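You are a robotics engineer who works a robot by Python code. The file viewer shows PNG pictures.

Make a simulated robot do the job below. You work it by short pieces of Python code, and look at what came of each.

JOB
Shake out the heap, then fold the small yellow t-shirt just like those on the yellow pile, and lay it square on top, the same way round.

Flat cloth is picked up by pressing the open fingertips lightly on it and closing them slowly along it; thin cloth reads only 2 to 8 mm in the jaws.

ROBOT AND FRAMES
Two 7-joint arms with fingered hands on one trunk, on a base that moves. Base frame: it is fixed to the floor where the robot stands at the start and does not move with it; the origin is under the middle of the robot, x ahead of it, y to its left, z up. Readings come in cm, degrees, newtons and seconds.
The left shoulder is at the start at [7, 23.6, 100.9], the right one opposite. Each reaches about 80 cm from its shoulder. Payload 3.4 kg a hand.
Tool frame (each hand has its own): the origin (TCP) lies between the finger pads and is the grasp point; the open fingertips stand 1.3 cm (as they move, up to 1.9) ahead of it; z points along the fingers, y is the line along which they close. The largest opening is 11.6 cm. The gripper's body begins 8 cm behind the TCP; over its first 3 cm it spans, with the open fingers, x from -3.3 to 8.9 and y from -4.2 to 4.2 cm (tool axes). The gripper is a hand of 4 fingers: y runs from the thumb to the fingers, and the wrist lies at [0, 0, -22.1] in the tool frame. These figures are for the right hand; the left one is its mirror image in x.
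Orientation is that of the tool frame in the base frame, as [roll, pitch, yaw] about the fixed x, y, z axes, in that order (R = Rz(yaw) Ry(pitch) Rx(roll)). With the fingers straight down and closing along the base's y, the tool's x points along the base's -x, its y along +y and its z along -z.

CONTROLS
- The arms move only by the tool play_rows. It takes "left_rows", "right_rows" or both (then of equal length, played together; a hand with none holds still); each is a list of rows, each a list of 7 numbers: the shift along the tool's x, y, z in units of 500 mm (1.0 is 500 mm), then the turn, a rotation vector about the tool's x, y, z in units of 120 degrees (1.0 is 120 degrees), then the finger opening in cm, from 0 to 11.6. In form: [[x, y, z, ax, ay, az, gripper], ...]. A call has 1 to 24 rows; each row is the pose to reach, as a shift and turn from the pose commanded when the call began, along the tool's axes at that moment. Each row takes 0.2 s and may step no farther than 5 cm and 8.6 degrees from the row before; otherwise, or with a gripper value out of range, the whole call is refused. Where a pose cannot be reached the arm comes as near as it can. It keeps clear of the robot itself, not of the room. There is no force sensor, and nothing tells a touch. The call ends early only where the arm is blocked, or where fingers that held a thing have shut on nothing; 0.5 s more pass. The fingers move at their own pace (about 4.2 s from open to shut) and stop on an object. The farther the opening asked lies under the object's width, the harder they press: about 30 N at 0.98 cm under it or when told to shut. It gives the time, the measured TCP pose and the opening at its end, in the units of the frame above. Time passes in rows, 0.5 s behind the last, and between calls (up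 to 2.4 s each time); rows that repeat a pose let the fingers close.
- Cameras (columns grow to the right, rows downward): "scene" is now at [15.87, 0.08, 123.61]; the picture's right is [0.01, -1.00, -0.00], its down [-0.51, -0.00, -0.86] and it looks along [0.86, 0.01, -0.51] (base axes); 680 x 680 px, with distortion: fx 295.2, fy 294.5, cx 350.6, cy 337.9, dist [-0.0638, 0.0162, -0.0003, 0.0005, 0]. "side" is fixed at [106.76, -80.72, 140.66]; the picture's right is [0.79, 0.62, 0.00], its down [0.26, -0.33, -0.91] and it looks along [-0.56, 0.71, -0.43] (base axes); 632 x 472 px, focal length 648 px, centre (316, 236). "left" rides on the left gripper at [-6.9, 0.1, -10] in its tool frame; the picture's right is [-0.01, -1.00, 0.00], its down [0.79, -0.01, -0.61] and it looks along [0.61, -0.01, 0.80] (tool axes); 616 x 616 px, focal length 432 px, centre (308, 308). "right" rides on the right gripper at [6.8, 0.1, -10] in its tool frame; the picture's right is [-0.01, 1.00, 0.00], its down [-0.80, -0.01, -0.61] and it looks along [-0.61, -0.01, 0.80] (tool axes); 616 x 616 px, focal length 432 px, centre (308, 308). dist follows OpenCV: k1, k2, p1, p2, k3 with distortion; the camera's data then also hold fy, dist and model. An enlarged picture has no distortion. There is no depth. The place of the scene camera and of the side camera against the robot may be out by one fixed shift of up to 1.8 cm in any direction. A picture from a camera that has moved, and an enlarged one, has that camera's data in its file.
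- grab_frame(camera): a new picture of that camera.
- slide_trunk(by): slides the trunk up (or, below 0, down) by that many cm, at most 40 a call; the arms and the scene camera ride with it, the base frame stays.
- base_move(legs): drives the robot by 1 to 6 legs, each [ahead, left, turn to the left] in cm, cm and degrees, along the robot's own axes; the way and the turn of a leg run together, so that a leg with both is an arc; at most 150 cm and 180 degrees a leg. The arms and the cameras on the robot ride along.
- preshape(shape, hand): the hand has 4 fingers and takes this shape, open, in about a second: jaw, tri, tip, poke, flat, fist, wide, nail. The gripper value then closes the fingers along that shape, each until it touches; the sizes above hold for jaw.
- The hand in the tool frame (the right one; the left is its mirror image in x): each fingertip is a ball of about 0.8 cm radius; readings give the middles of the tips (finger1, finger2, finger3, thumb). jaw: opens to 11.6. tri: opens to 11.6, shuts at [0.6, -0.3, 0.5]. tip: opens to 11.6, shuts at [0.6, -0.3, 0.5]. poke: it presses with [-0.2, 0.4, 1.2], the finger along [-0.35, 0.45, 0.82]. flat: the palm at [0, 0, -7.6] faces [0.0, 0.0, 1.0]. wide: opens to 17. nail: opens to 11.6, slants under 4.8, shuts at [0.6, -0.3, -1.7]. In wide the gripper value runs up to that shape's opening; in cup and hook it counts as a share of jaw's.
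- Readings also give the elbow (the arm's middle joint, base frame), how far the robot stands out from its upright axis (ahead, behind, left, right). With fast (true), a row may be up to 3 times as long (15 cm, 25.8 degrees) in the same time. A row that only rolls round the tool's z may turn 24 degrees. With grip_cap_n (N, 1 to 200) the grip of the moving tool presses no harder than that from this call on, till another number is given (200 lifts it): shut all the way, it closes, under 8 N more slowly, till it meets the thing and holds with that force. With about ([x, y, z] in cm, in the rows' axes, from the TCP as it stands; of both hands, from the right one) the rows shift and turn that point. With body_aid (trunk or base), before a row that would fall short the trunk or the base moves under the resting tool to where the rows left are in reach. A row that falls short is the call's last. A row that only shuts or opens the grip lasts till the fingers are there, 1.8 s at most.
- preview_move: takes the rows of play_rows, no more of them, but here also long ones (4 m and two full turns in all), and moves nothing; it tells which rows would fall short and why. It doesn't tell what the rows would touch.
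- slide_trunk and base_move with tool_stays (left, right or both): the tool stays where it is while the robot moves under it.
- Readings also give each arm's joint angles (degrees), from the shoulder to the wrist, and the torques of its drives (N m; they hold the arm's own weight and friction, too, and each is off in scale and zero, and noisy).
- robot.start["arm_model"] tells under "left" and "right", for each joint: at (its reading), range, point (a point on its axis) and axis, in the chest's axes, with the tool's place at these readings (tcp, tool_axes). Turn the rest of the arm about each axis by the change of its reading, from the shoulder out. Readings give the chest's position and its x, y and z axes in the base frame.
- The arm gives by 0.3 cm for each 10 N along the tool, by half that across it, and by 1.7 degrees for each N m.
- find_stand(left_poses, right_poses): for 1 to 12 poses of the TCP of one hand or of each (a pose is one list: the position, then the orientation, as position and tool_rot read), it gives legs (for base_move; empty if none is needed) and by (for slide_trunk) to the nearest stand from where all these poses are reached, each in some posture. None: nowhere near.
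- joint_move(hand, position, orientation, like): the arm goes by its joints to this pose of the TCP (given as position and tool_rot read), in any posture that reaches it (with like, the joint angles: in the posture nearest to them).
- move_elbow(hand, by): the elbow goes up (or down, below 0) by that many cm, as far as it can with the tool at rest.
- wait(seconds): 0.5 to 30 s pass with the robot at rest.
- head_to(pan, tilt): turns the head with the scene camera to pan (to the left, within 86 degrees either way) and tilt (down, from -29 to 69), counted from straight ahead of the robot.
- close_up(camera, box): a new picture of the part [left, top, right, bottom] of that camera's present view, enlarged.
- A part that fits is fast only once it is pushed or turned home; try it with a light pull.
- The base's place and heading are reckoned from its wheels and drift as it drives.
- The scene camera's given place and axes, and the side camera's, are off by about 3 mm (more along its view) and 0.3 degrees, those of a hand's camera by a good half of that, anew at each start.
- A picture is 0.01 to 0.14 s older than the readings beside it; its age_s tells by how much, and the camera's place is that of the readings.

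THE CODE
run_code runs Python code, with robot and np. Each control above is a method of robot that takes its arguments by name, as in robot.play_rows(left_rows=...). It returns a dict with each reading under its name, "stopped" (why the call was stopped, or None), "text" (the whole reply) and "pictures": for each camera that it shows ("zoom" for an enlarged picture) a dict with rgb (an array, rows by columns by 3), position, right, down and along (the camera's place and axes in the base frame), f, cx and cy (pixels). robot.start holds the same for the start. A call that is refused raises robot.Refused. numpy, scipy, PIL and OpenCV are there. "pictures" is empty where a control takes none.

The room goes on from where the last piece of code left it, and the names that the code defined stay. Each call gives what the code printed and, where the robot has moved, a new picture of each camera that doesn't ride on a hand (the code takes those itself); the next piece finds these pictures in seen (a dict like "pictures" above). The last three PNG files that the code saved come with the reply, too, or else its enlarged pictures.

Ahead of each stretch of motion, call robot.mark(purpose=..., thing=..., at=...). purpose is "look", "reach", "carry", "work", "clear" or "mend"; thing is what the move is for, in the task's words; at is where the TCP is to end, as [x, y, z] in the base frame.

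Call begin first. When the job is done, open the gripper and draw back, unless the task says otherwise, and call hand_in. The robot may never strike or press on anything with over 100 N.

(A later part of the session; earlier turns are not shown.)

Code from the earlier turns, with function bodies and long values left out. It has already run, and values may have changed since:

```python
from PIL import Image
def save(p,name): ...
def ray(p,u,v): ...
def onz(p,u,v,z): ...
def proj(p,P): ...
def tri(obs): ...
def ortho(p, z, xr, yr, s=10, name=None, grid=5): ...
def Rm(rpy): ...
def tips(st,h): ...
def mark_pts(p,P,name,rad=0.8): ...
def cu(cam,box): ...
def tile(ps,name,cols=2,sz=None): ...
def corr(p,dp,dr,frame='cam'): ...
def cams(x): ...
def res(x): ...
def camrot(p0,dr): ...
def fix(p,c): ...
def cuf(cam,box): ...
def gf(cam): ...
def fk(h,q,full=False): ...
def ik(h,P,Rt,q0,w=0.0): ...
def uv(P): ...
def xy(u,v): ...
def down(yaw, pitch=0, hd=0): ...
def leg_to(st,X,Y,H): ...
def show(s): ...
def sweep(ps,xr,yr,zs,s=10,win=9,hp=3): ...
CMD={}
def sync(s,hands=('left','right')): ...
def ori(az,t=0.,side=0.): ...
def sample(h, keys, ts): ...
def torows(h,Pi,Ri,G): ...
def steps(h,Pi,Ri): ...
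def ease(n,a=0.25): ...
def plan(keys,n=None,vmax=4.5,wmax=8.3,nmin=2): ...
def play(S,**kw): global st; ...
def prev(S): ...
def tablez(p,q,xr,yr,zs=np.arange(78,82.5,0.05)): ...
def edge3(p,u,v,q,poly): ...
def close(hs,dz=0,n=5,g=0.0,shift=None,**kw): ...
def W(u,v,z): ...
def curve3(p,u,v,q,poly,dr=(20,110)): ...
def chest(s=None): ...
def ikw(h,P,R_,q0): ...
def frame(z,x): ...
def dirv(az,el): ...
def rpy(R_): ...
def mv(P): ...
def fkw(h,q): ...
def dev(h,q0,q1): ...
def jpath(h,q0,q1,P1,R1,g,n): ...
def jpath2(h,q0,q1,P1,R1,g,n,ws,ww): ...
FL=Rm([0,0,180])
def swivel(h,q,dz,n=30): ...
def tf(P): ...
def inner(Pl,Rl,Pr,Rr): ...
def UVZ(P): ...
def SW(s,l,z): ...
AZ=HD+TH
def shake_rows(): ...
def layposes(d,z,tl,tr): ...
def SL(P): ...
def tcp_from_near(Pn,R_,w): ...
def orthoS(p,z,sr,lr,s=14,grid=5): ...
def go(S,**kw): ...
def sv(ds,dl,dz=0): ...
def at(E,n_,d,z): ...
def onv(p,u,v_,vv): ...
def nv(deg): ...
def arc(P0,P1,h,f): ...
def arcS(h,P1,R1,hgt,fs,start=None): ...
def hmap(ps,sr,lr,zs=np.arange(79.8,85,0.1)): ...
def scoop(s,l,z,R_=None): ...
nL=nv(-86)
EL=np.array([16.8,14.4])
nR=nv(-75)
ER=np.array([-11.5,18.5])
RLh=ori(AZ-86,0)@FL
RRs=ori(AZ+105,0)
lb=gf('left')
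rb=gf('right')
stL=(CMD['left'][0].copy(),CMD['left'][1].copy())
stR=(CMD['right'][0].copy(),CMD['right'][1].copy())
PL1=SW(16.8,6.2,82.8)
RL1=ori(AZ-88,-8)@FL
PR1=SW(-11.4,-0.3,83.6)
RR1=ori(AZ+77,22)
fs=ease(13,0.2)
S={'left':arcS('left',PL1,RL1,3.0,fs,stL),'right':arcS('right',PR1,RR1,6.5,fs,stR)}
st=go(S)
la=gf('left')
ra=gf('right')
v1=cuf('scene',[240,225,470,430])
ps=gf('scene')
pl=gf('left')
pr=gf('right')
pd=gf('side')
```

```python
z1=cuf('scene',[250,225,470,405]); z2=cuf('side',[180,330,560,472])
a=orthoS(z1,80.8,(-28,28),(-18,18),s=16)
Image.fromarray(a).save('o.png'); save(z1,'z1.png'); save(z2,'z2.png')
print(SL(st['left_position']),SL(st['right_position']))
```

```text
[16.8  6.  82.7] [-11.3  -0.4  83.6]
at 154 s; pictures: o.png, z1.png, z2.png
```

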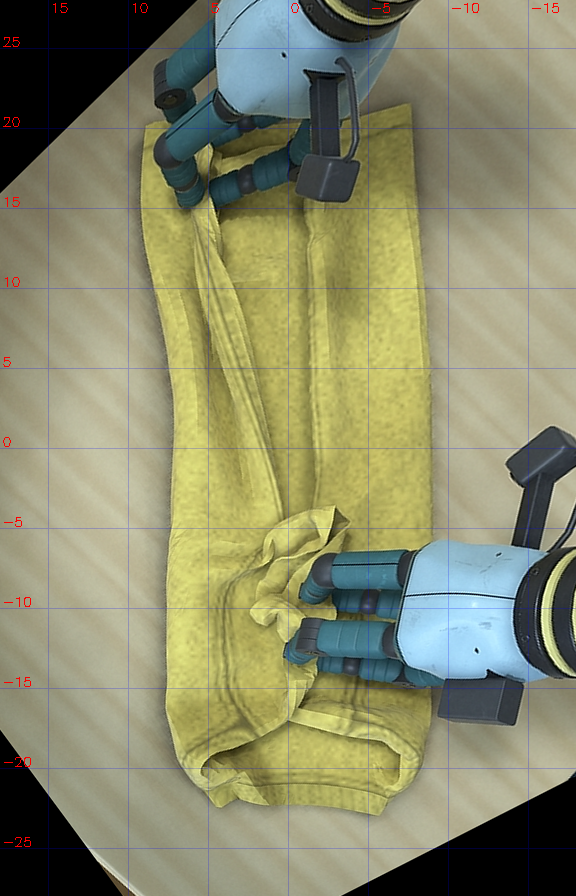

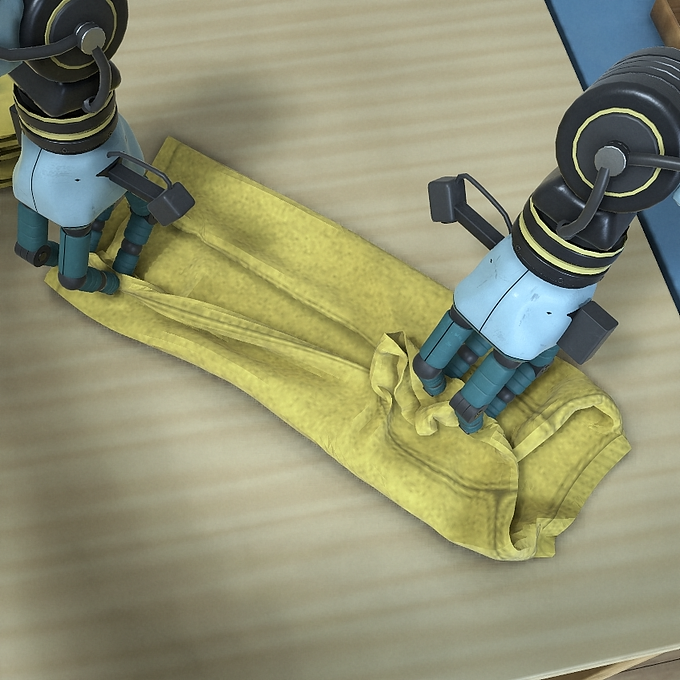

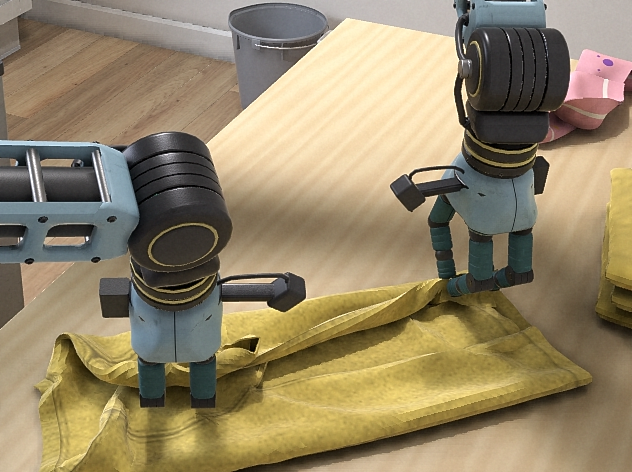

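```python
robot.mark(purpose='work',thing='left side fold of the small yellow t-shirt',at=list(SW(-11.4,2.0,83.1)))
S=plan({'right':[(1,SW(-11.4,2.0,83.1),CMD['right'][1],0)],'left':[(1,SW(16.8,6.2,82.5),CMD['left'][1],0)]},nmin=3)
go(S)
z1=cuf('scene',[250,225,470,405]); z2=cuf('side',[180,330,560,472])
a=orthoS(z1,80.8,(-28,28),(-18,18),s=16)
Image.fromarray(a).save('o.png'); save(z2,'z2.png')
tile([gf('left'),gf('right')],'hands.png',2)
```

```text
3 every row is in reach
left fingertips at the last pose, as now bent (base frame): [[73.7, -5.5, 82.2], [76.0, -2.5, 82.2], [74.7, -1.6, 82.4], [72.4, -4.6, 82.4]]
right fingertips at the last pose, as now bent (base frame): [[62.5, -27.9, 82.7], [59.6, -30.3, 82.5], [58.6, -29.2, 83.1], [61.6, -26.9, 83.1]]
right n 3 pos [60.65, -28.64, 83.09] err [ 0.14 -0.03 -0.01] rot err 0.1 w 0.82 q [55.2, 41.4, -85.0, 102.6, -98.4, 70.7, -73.1]
left n 3 pos [74.32, -3.67, 82.44] err [ 0.17 -0.11 -0.06] rot err 0.2 w 1.49 q [76.2, 28.4, -105.1, 74.6, -94.9, 73.7, -166.1]
at 157 s; pictures: scene, side, o.png, z2.png, hands.png
```

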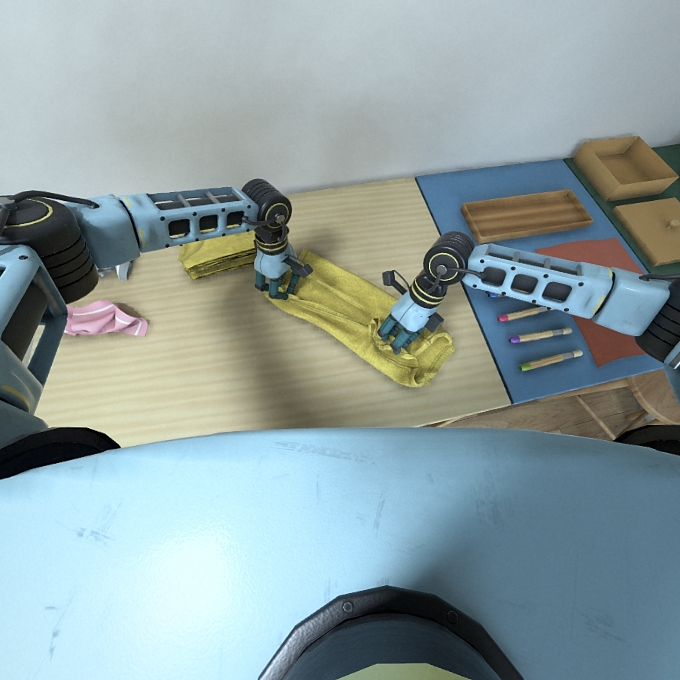

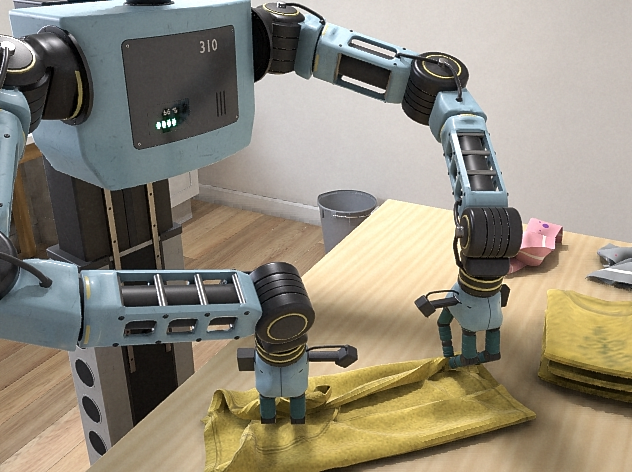

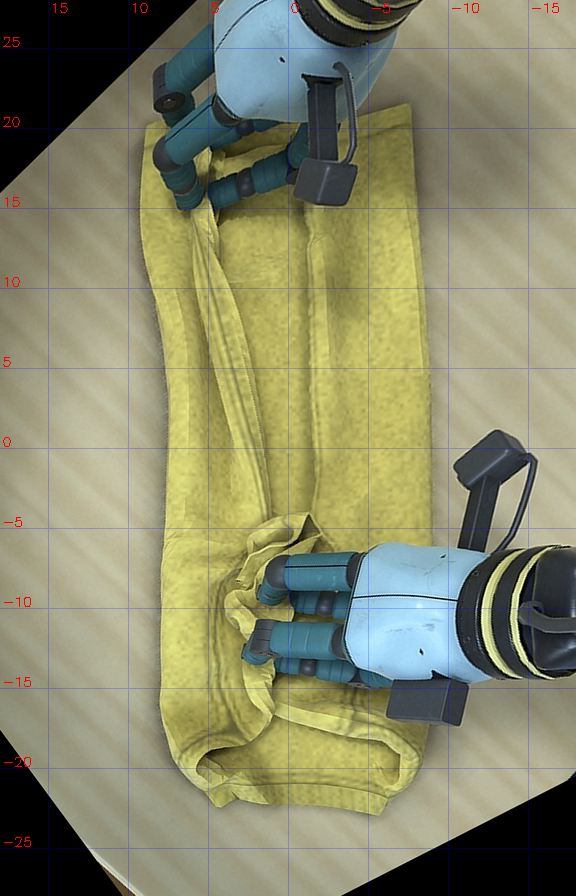

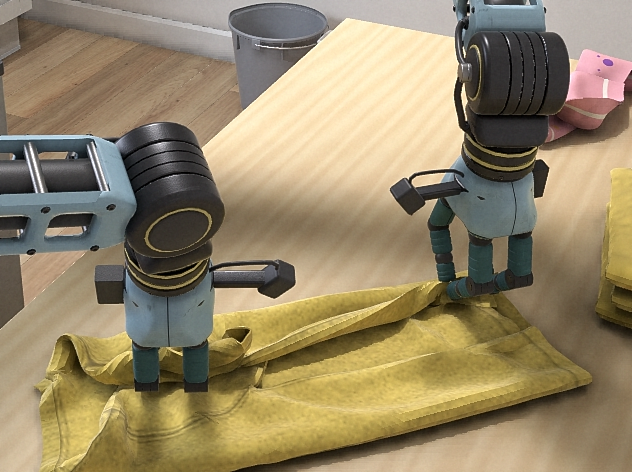

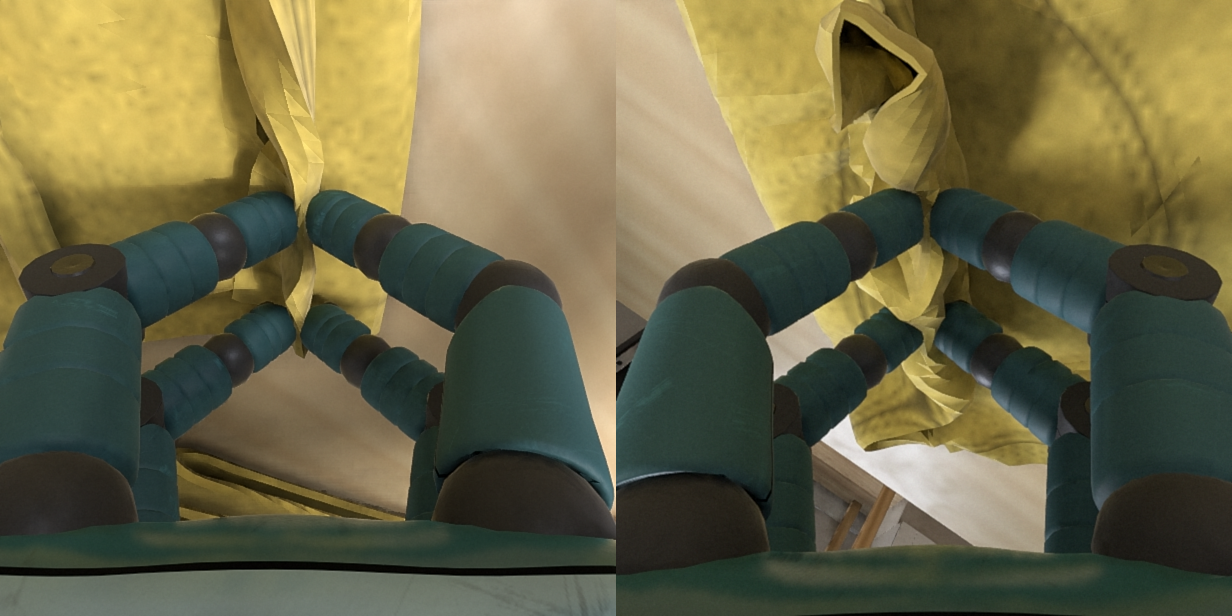

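```python
robot.mark(purpose='clear',thing='left side flap of the small yellow t-shirt',at=list(SW(16,3.5,89)))
PL,RL,_=CMD['left'];PR,RR,_=CMD['right']
n=9
PLs=np.array([PL,PL,PL+sv(0,-0.2,0),PL+sv(0,-0.6,0.1),PL+sv(0,-1.2,0.4),PL+sv(0,-1.8,1.2),PL+sv(-0.2,-2.3,2.8),PL+sv(-0.5,-2.6,5),PL+sv(-0.8,-2.7,6.5)])
PRs=np.array([PR]*n)
S={'left':(PLs,np.array([RL]*n),np.array([2.0,2.8,3.2,3.2,3.2,3.2,3.2,3.2,3.2])),'right':(PRs,np.array([RR]*n),np.array([1.5,2.2,2.8,3.4,4,4,4,4,4.]))}
go(S)
z1=cuf('scene',[250,225,470,405]); z2=cuf('side',[180,330,560,472])
a=orthoS(z1,80.8,(-28,28),(-18,18),s=16)
Image.fromarray(a).save('o.png'); save(z2,'z2.png')
tile([gf('left'),gf('right')],'hands.png',2)
```

```text
9 every row is in reach
left fingertips at the last pose, as now bent (base frame): [[75.4, -7.8, 88.7], [77.7, -4.7, 88.7], [76.4, -3.8, 88.9], [74.1, -6.9, 88.9]]
right fingertips at the last pose, as now bent (base frame): [[62.5, -27.9, 82.7], [59.6, -30.3, 82.5], [58.6, -29.2, 83.1], [61.6, -26.9, 83.1]]
left n 9 pos [75.95, -5.91, 88.9] err [ 0.13 -0.08 -0.1 ] rot err 0.1 w 3.23 q [83.0, 26.3, -103.2, 75.2, -90.1, 80.3, -165.3]
right n 9 pos [60.66, -28.66, 83.04] err [ 0.15 -0.05 -0.06] rot err 0.1 w 3.89 q [55.2, 41.4, -85.0, 102.5, -98.3, 70.6, -73.2]
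at 160 s; pictures: scene, side, o.png, z2.png, hands.png
```

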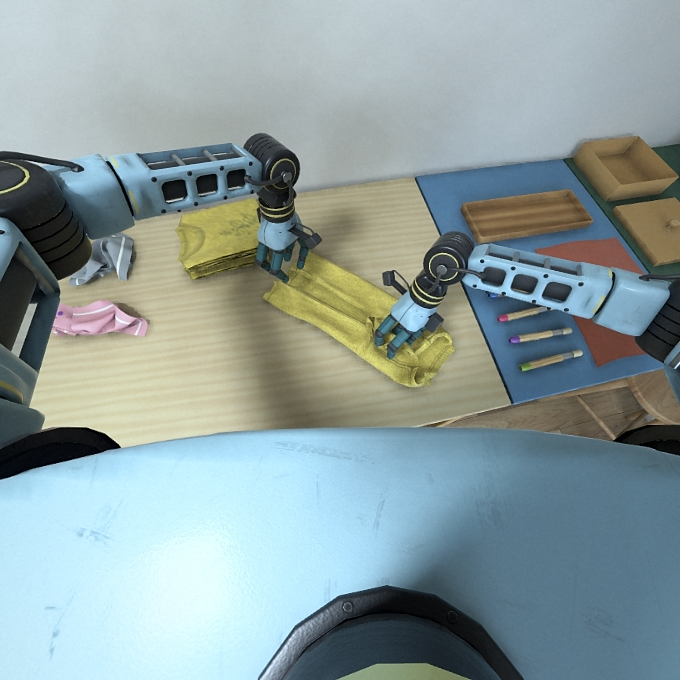

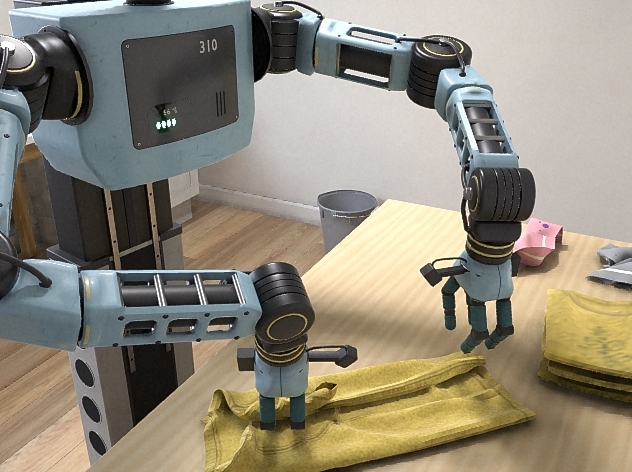

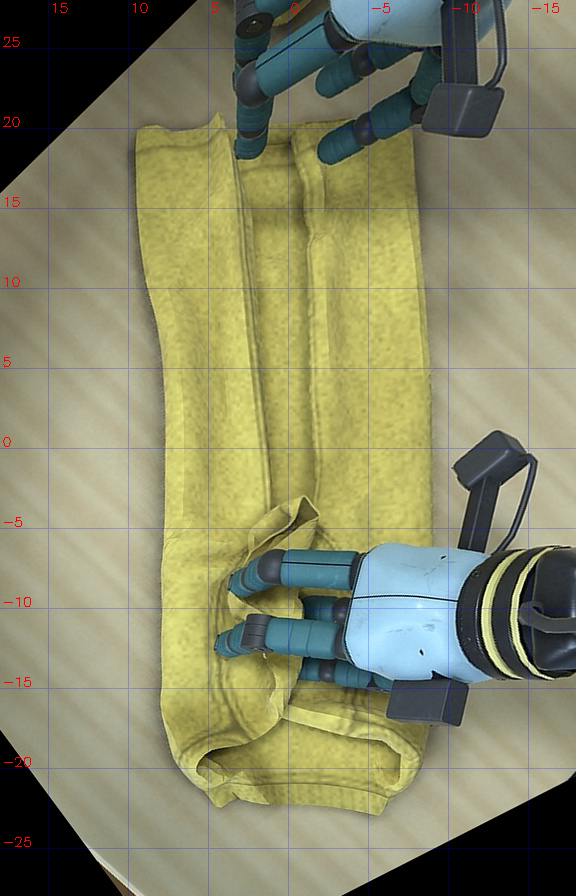

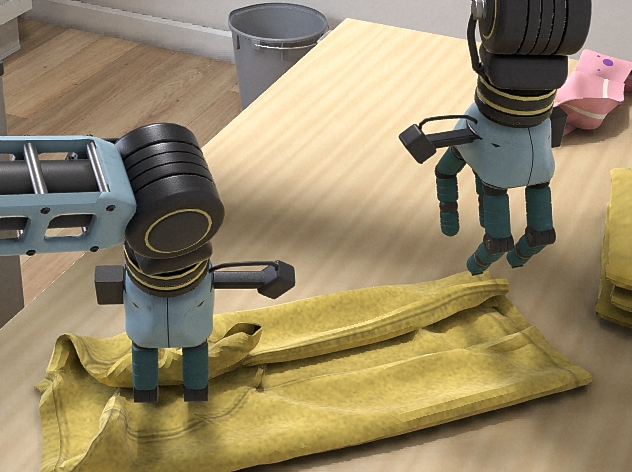

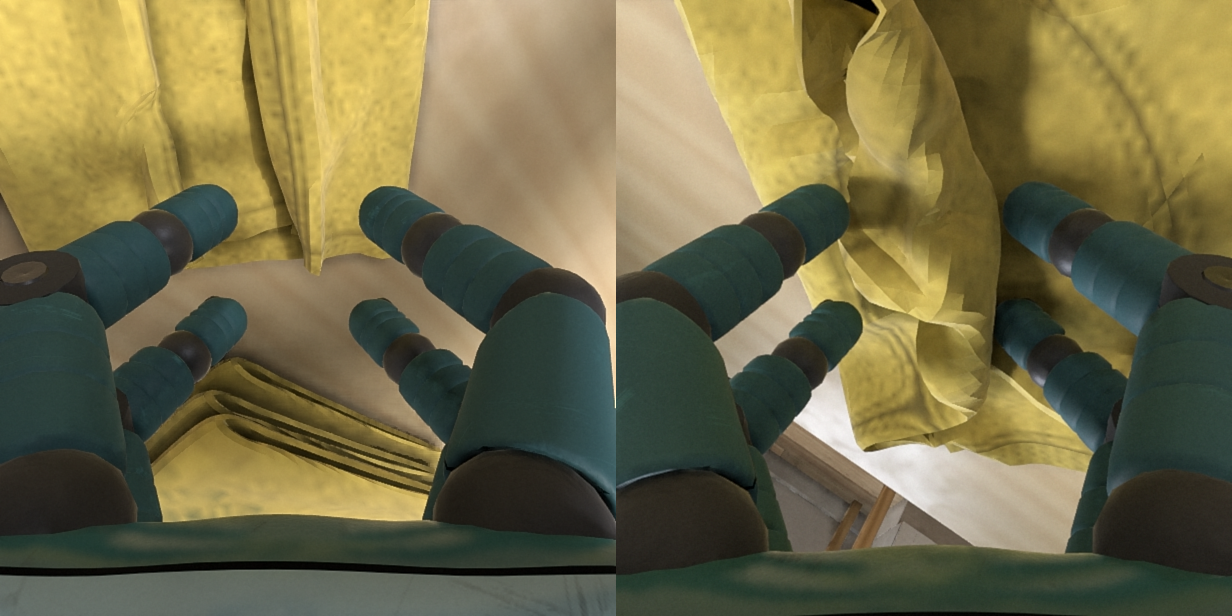

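```python
Rs=ori(AZ+90,-18)
print(Rs[:,1]@sv(0,1), Rs[:,2]@sv(0,1))
robot.mark(purpose='reach',thing='left sleeve of the small yellow t-shirt',at=list(SW(-10,2.5,89)))
S=plan({'right':[(0.35,PR+sv(0,0,3.0),RR,4),(1,SW(-10,2.5,88.5),Rs,5)],'left':[(1,SW(14,10,96),ori(AZ-88,0)@FL,3.2)]})
r=prev(S)
```

```text
-0.9512577503776595 -0.3090823792919069
11 every row is in reach
left fingertips at the last pose, as now bent (base frame): [[70.4, -6.5, 95.4], [72.6, -3.3, 95.4], [68.7, -0.6, 95.4], [66.5, -3.7, 95.4]]
right fingertips at the last pose, as now bent (base frame): [[64.5, -27.4, 88.8], [62.2, -30.4, 88.8], [57.9, -27.2, 87.1], [60.2, -24.2, 87.1]]
at 160 s; pictures: scene, side
```

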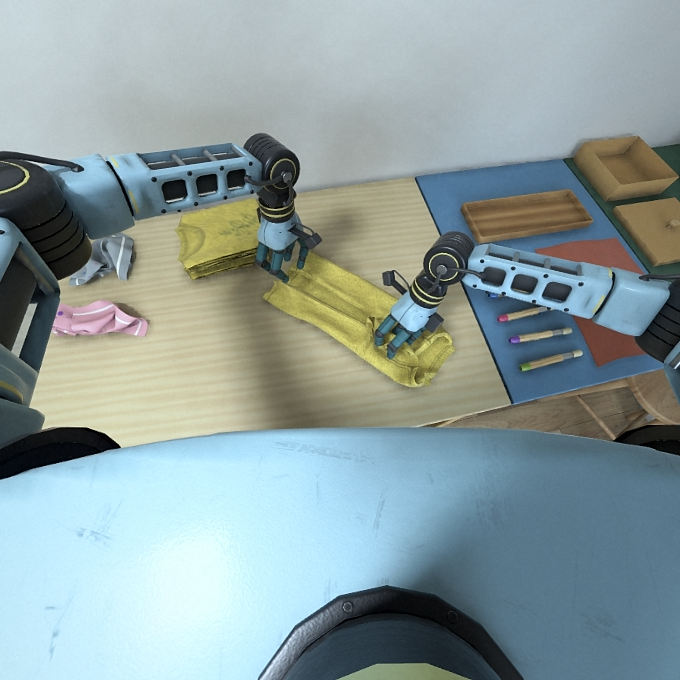

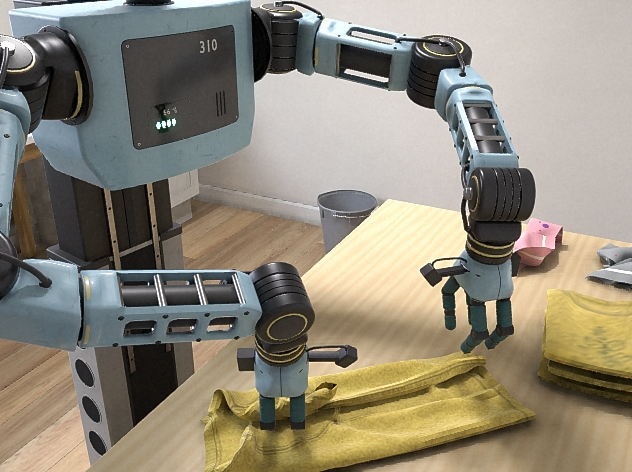

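```python
S=plan({'right':[(0.35,PR+sv(0,0,3.0),RR,4),(1,SW(-10,2.5,88.0),Rs,5)]})
go(S)
z1=cuf('scene',[330,280,470,400]); z2=cuf('side',[190,350,400,472])
pr=gf('right')
a=orthoS(z1,82,(-25,3),(-13,13),s=24); b=orthoS(pr,82.3,(-25,3),(-13,13),s=24)
tile([a,b],'o.png',2); save(z2,'z2.png'); save(pr,'r.png')
```

```text
11 every row is in reach
right fingertips at the last pose, as now bent (base frame): [[64.5, -27.4, 88.3], [62.2, -30.4, 88.3], [57.9, -27.2, 86.6], [60.2, -24.2, 86.6]]
right n 11 pos [61.05, -27.24, 87.99] err [ 0.1  -0.05 -0.01] rot err 0.2 w 4.88 q [67.7, 25.5, -98.8, 117.9, -130.2, 96.0, -48.0]
at 163 s; pictures: scene, side, o.png, z2.png, r.png
```

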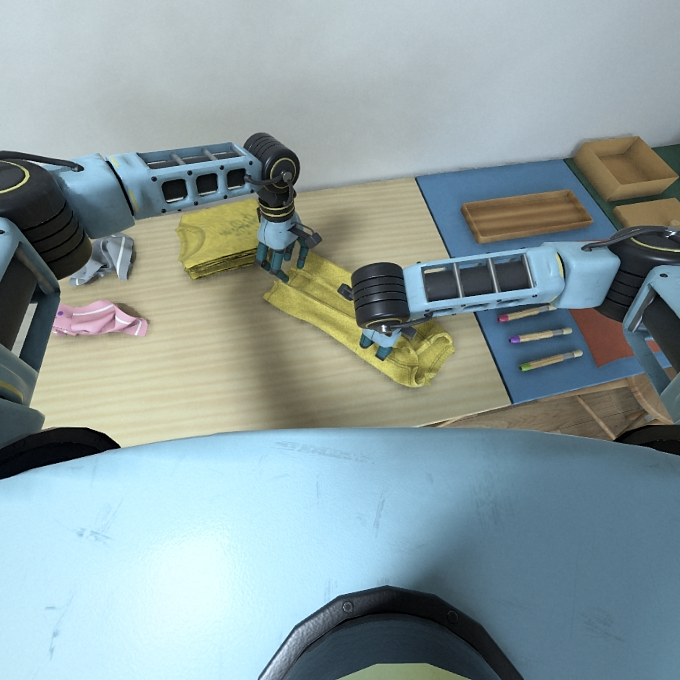

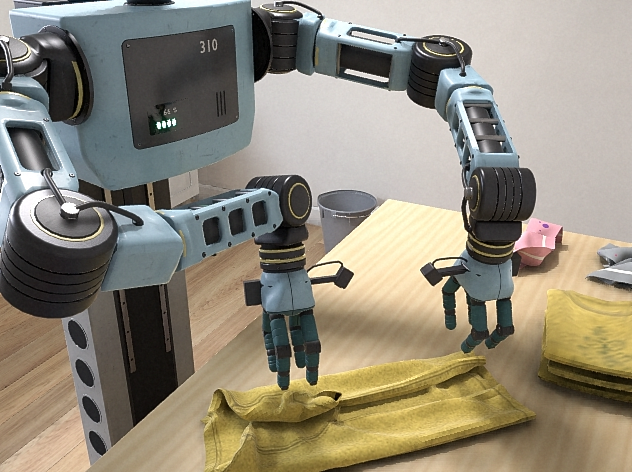

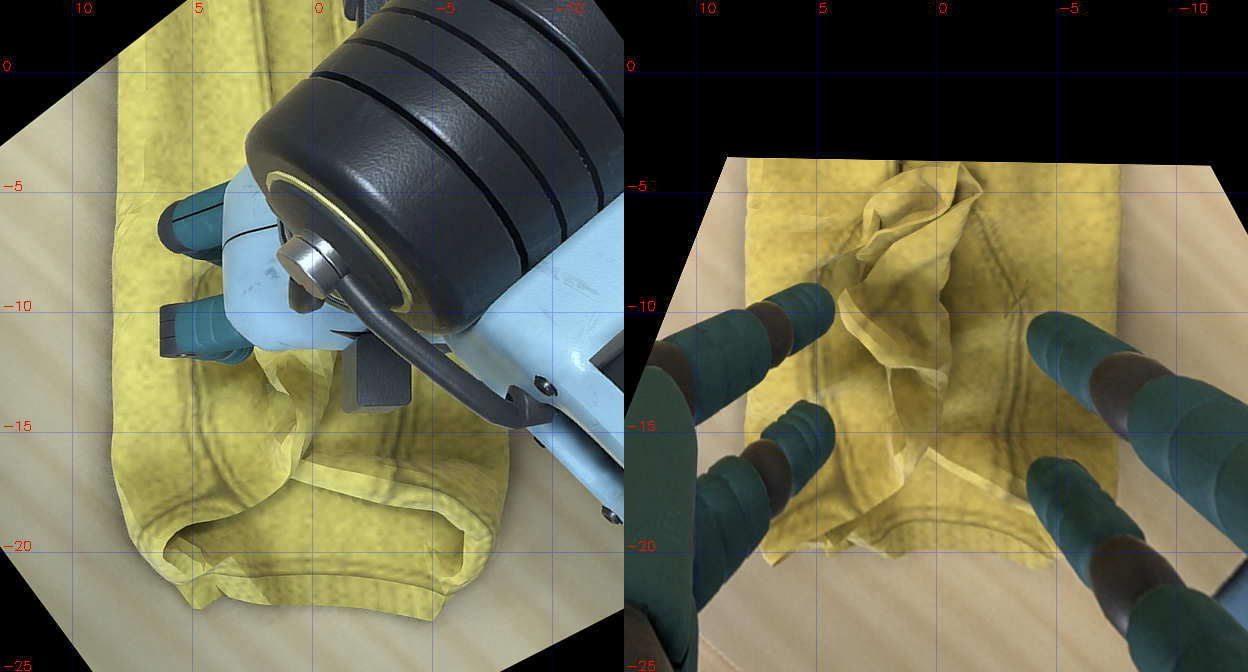

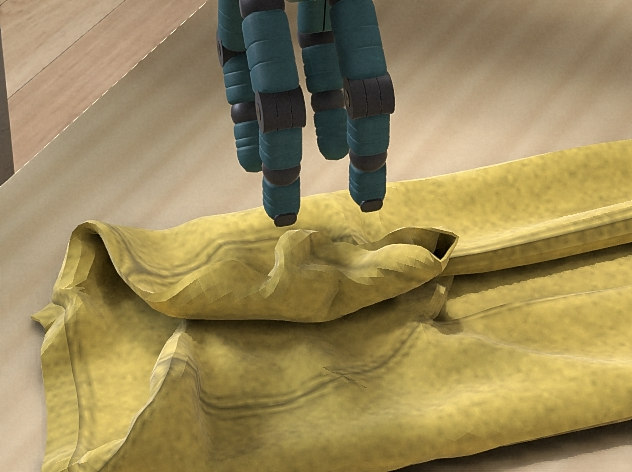

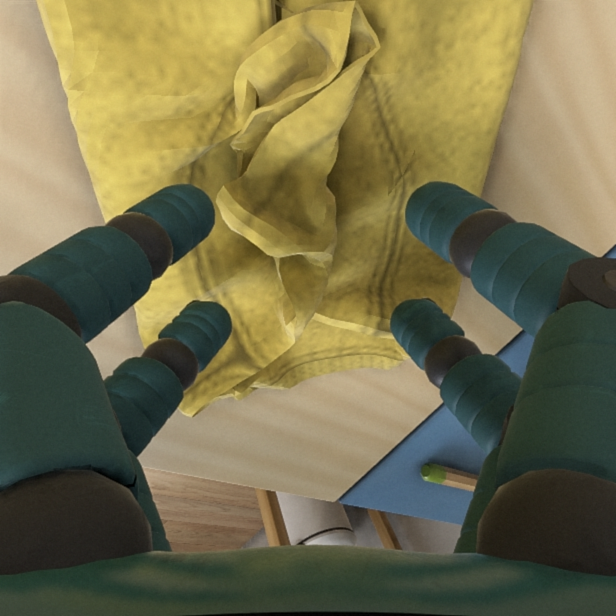

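```python
ims=[]
for z in (81,82,83):
    ims+= [orthoS(pr,z,(-20,-3),(-6,9),s=24,grid=2)]
for z in (81,82,83):
    ims+= [orthoS(z2,z,(-20,-3),(-6,9),s=24,grid=2)]
tile(ims,'o.png',3)
print(SL(z2['position']),SL(pr['position']),SL(z1['position']))
print([SL(t) for t in tips(st,'right')])
```

```text
[-24.8 -65.7 140.1] [-3.2  5.5 97.4] [-18.4  26.7 140. ]
[array([-8. , -0.9, 88.6]), array([-11.9,  -0.9,  88.5]), array([-11.9,   5.3,  86.6]), array([-8.2,  5.4, 86.5])]
at 163 s; pictures: o.png
```

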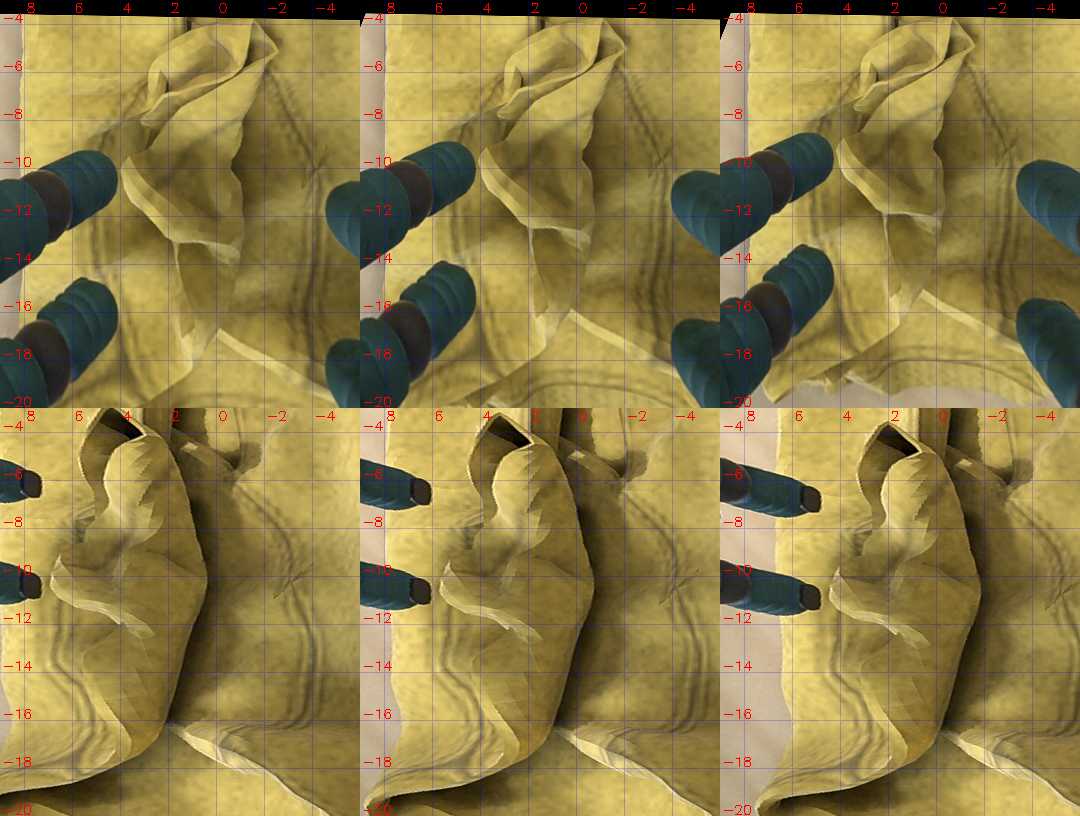

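```python
def tcp_from_trail(Pn,R_,w): return Pn+(w/2+0.8)*R_[:,1]-0.45*R_[:,2]
robot.mark(purpose='work',thing='left sleeve of the small yellow t-shirt',at=list(tcp_from_trail(SW(-9.3,1.0,83.0),Rs,5)))
S=plan({'right':[(0.3,tcp_from_trail(SW(-9.3,5.9,84.2),Rs,5),Rs,5),(0.5,tcp_from_trail(SW(-9.3,5.6,82.9),Rs,5),Rs,5),(1,tcp_from_trail(SW(-9.3,1.2,83.0),Rs,5),Rs,5)]},n=9)
go(S)
def look(sr=(-25,3),lr=(-13,13),z=82,h='right',sb=[190,350,400,472]):
    global z1,z2,pr
    z1=cuf('scene',[330,280,470,400]); z2=cuf('side',sb); pr=gf(h)
    a=orthoS(z1,z,sr,lr,s=24); b=orthoS(pr,z,sr,lr,s=24)
    tile([a,b],'o.png',2); tile([z2,pr],'r.png',2)
look()
```

```text
9 every row is in reach
right fingertips at the last pose, as now bent (base frame): [[68.7, -29.7, 84.9], [66.4, -32.7, 84.9], [61.5, -29.0, 83.0], [63.7, -25.9, 82.9]]
right n 9 pos [64.91, -29.21, 84.36] err [ 0.11  0.01 -0.09] rot err 0.1 w 4.88 q [66.9, 27.7, -100.9, 109.4, -132.2, 87.6, -54.8]
at 165 s; pictures: scene, side, o.png, r.png
```

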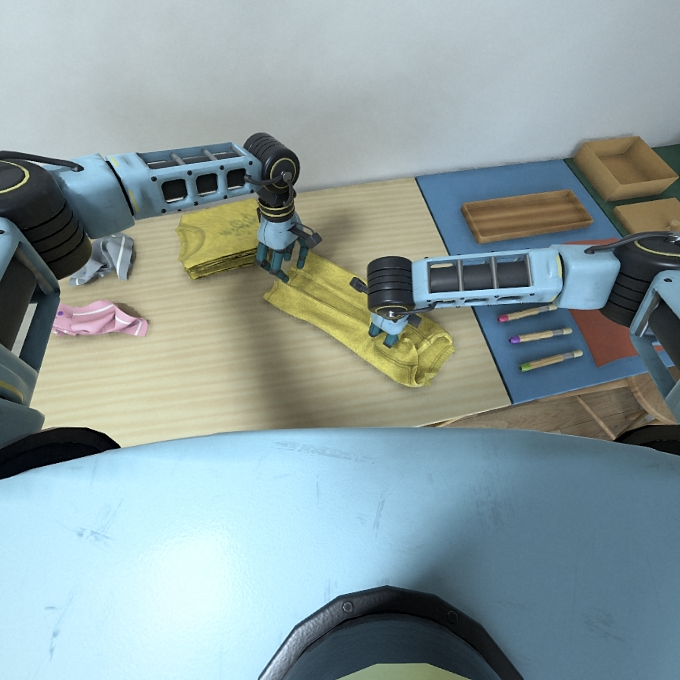

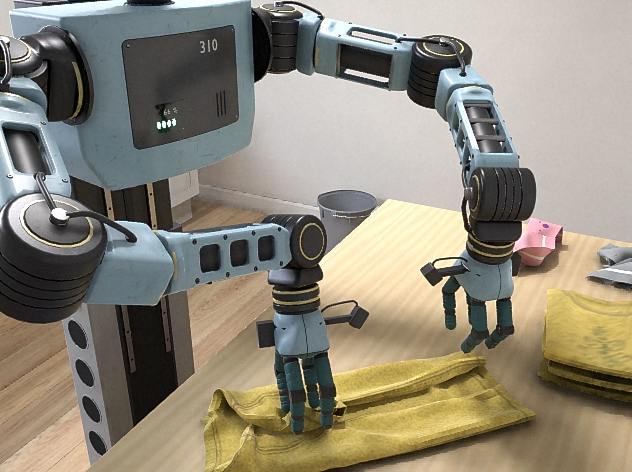

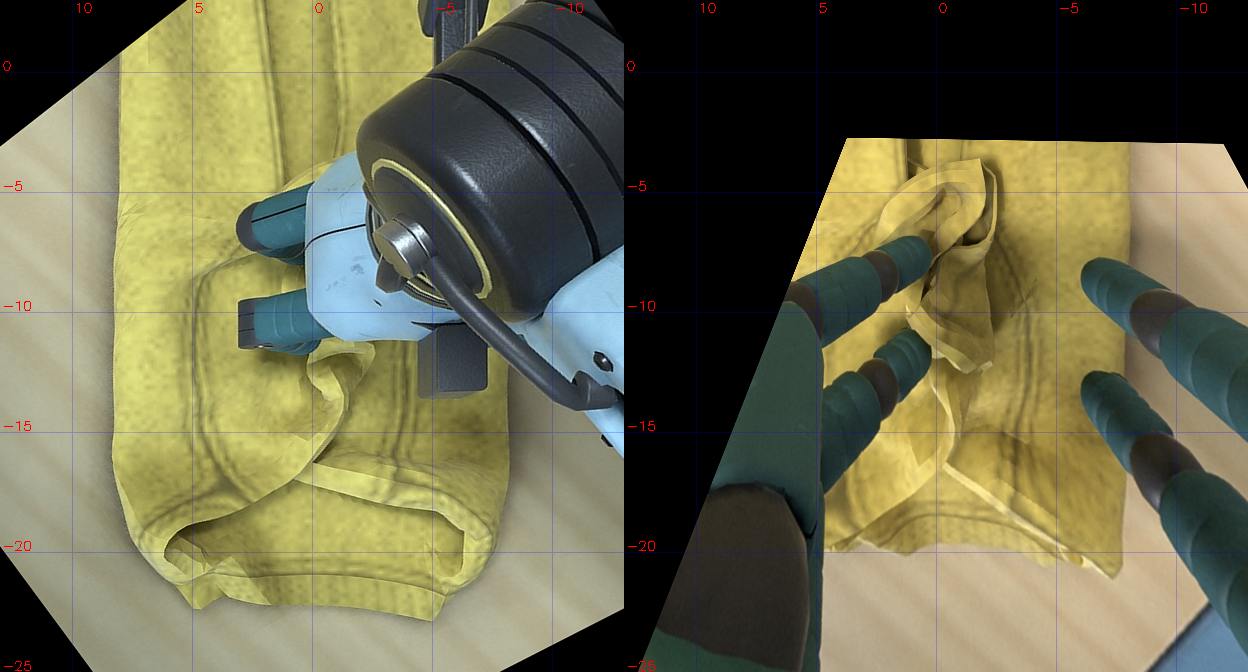

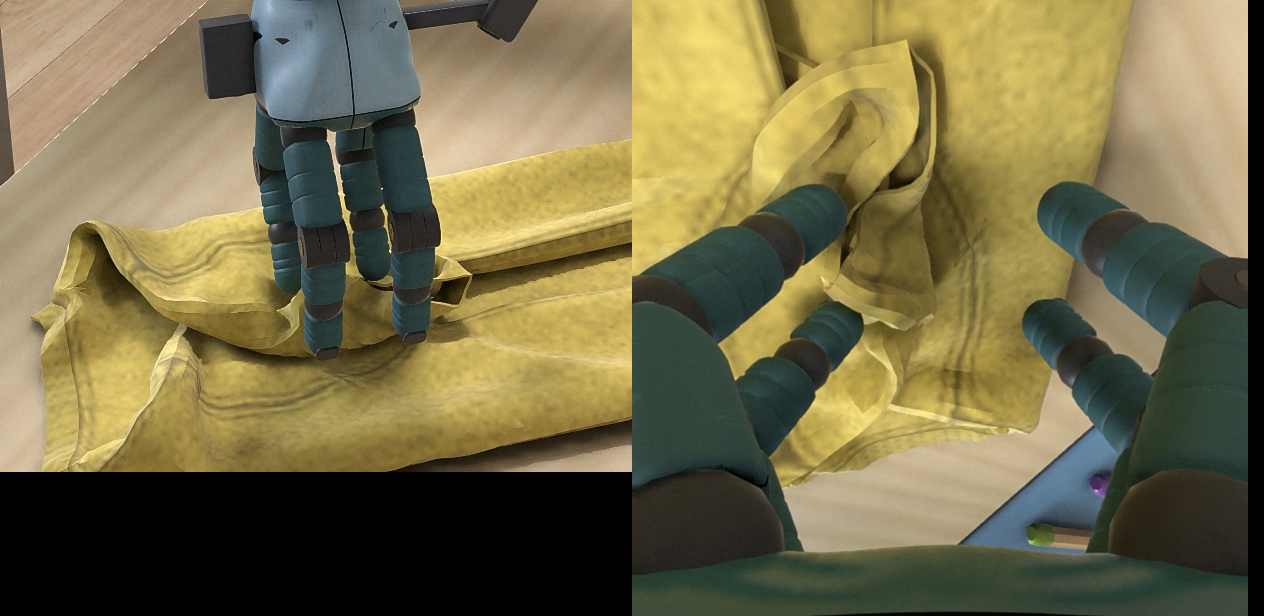

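```python
robot.mark(purpose='work',thing='left sleeve of the small yellow t-shirt',at=list(tcp_from_trail(SW(-9.8,-6.5,87),Rs,5)))
S=plan({'right':[(0.3,tcp_from_trail(SW(-9.5,-2.0,82.8),Rs,5),Rs,5),(0.6,tcp_from_trail(SW(-9.8,-5.2,82.7),Rs,5),Rs,5),(0.75,tcp_from_trail(SW(-9.9,-6.3,83.4),Rs,5),Rs,5),(1,tcp_from_trail(SW(-9.9,-6.5,87.5),ori(AZ+90,-10),5),ori(AZ+90,-10),5)]},n=11)
go(S)
look()
```

```text
11 every row is in reach
right fingertips at the last pose, as now bent (base frame): [[74.7, -35.0, 88.5], [72.4, -38.0, 88.5], [67.3, -34.1, 87.5], [69.5, -31.0, 87.4]]
right n 11 pos [70.86, -34.51, 88.43] err [ 0.13 -0.07 -0.09] rot err 0.2 w 4.88 q [72.8, 38.1, -94.1, 104.2, -117.1, 81.8, -73.6]
at 168 s; pictures: scene, side, o.png, r.png
```

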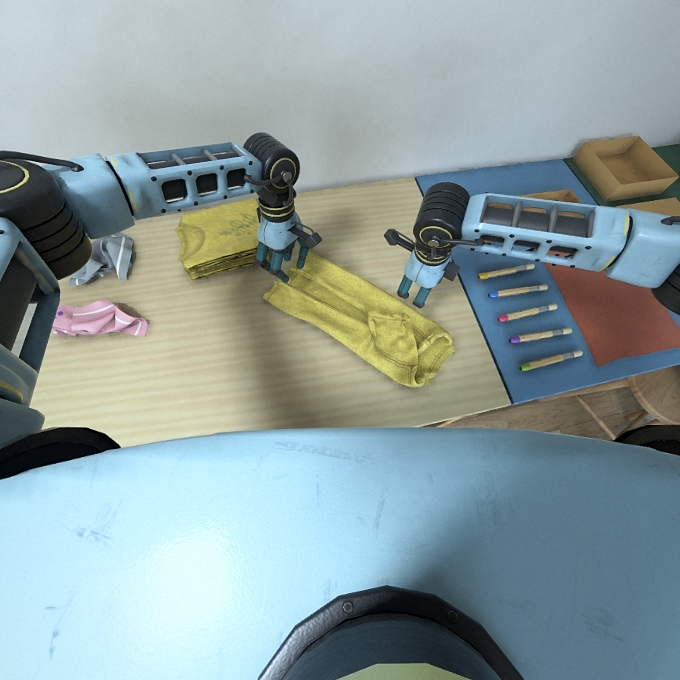

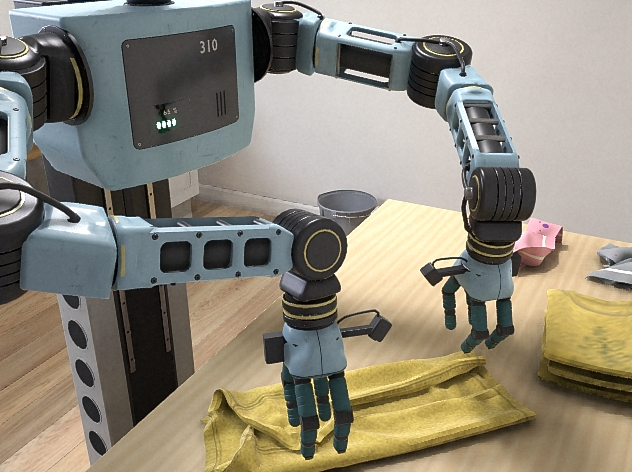

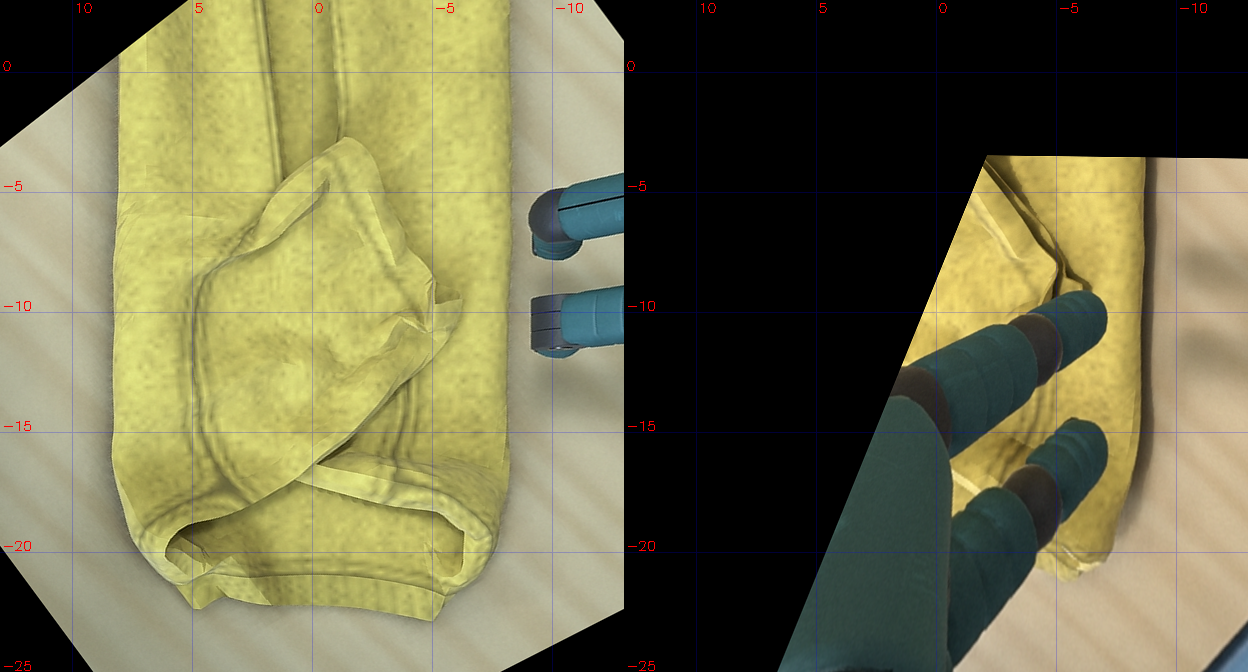

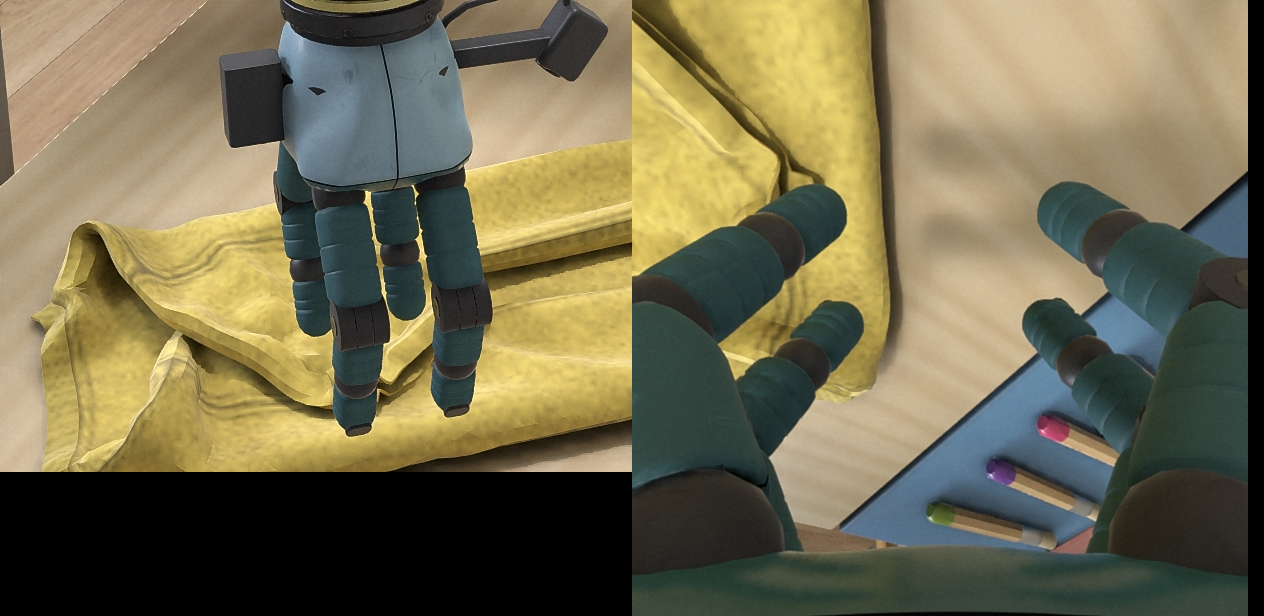

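```python
print(robot.start['arm_model']['left'])
za=cuf('scene',[165,190,285,290]); zb=cuf('side',[520,270,632,410]); 
tile([za,zb],'p.png',2)
z1=cuf('scene',[250,225,470,405])
Image.fromarray(orthoS(z1,80.8,(-28,28),(-18,18),s=16)).save('o.png')
save(gf('left'),'l.png')
```

```text
{'at': [144.12, 20.44, -129.05, 63.53, -40.37, 101.76, -59.53], 'range': [[-66.0, 170.0], [-23.0, 147.0], [-147.0, 147.0], [2.0, 144.0], [-164.0, 164.0], [-115.0, 115.0], [-172.0, 172.0]], 'point': [[6.76, 16.94, 0.02], [6.76, 23.63, 0.02], [11.25, 26.49, 6.26], [23.65, 31.1, 20.39], [32.39, 28.11, 24.54], [49.8, 17.88, 28.81], [49.82, 17.88, 23.31]], 'axis': [[0.0, -1.0, 0.0002], [-0.8116, 0.0001, 0.5842], [-0.5474, -0.3494, -0.7604], [0.5017, 0.5902, -0.6324], [-0.8435, 0.4957, -0.2066], [0.5064, 0.8623, 0.0017], [-0.0033, 0.0, 1.0]], 'slides': [False, False, False, False, False, False, False], 'tcp': [49.87, 17.88, 6.66], 'tool_axes': [[-1.0, -0.0008, -0.0033], [-0.0008, 1.0, 0.0], [0.0033, 0.0, -1.0]]}
at 168 s; pictures: p.png, o.png, l.png
```

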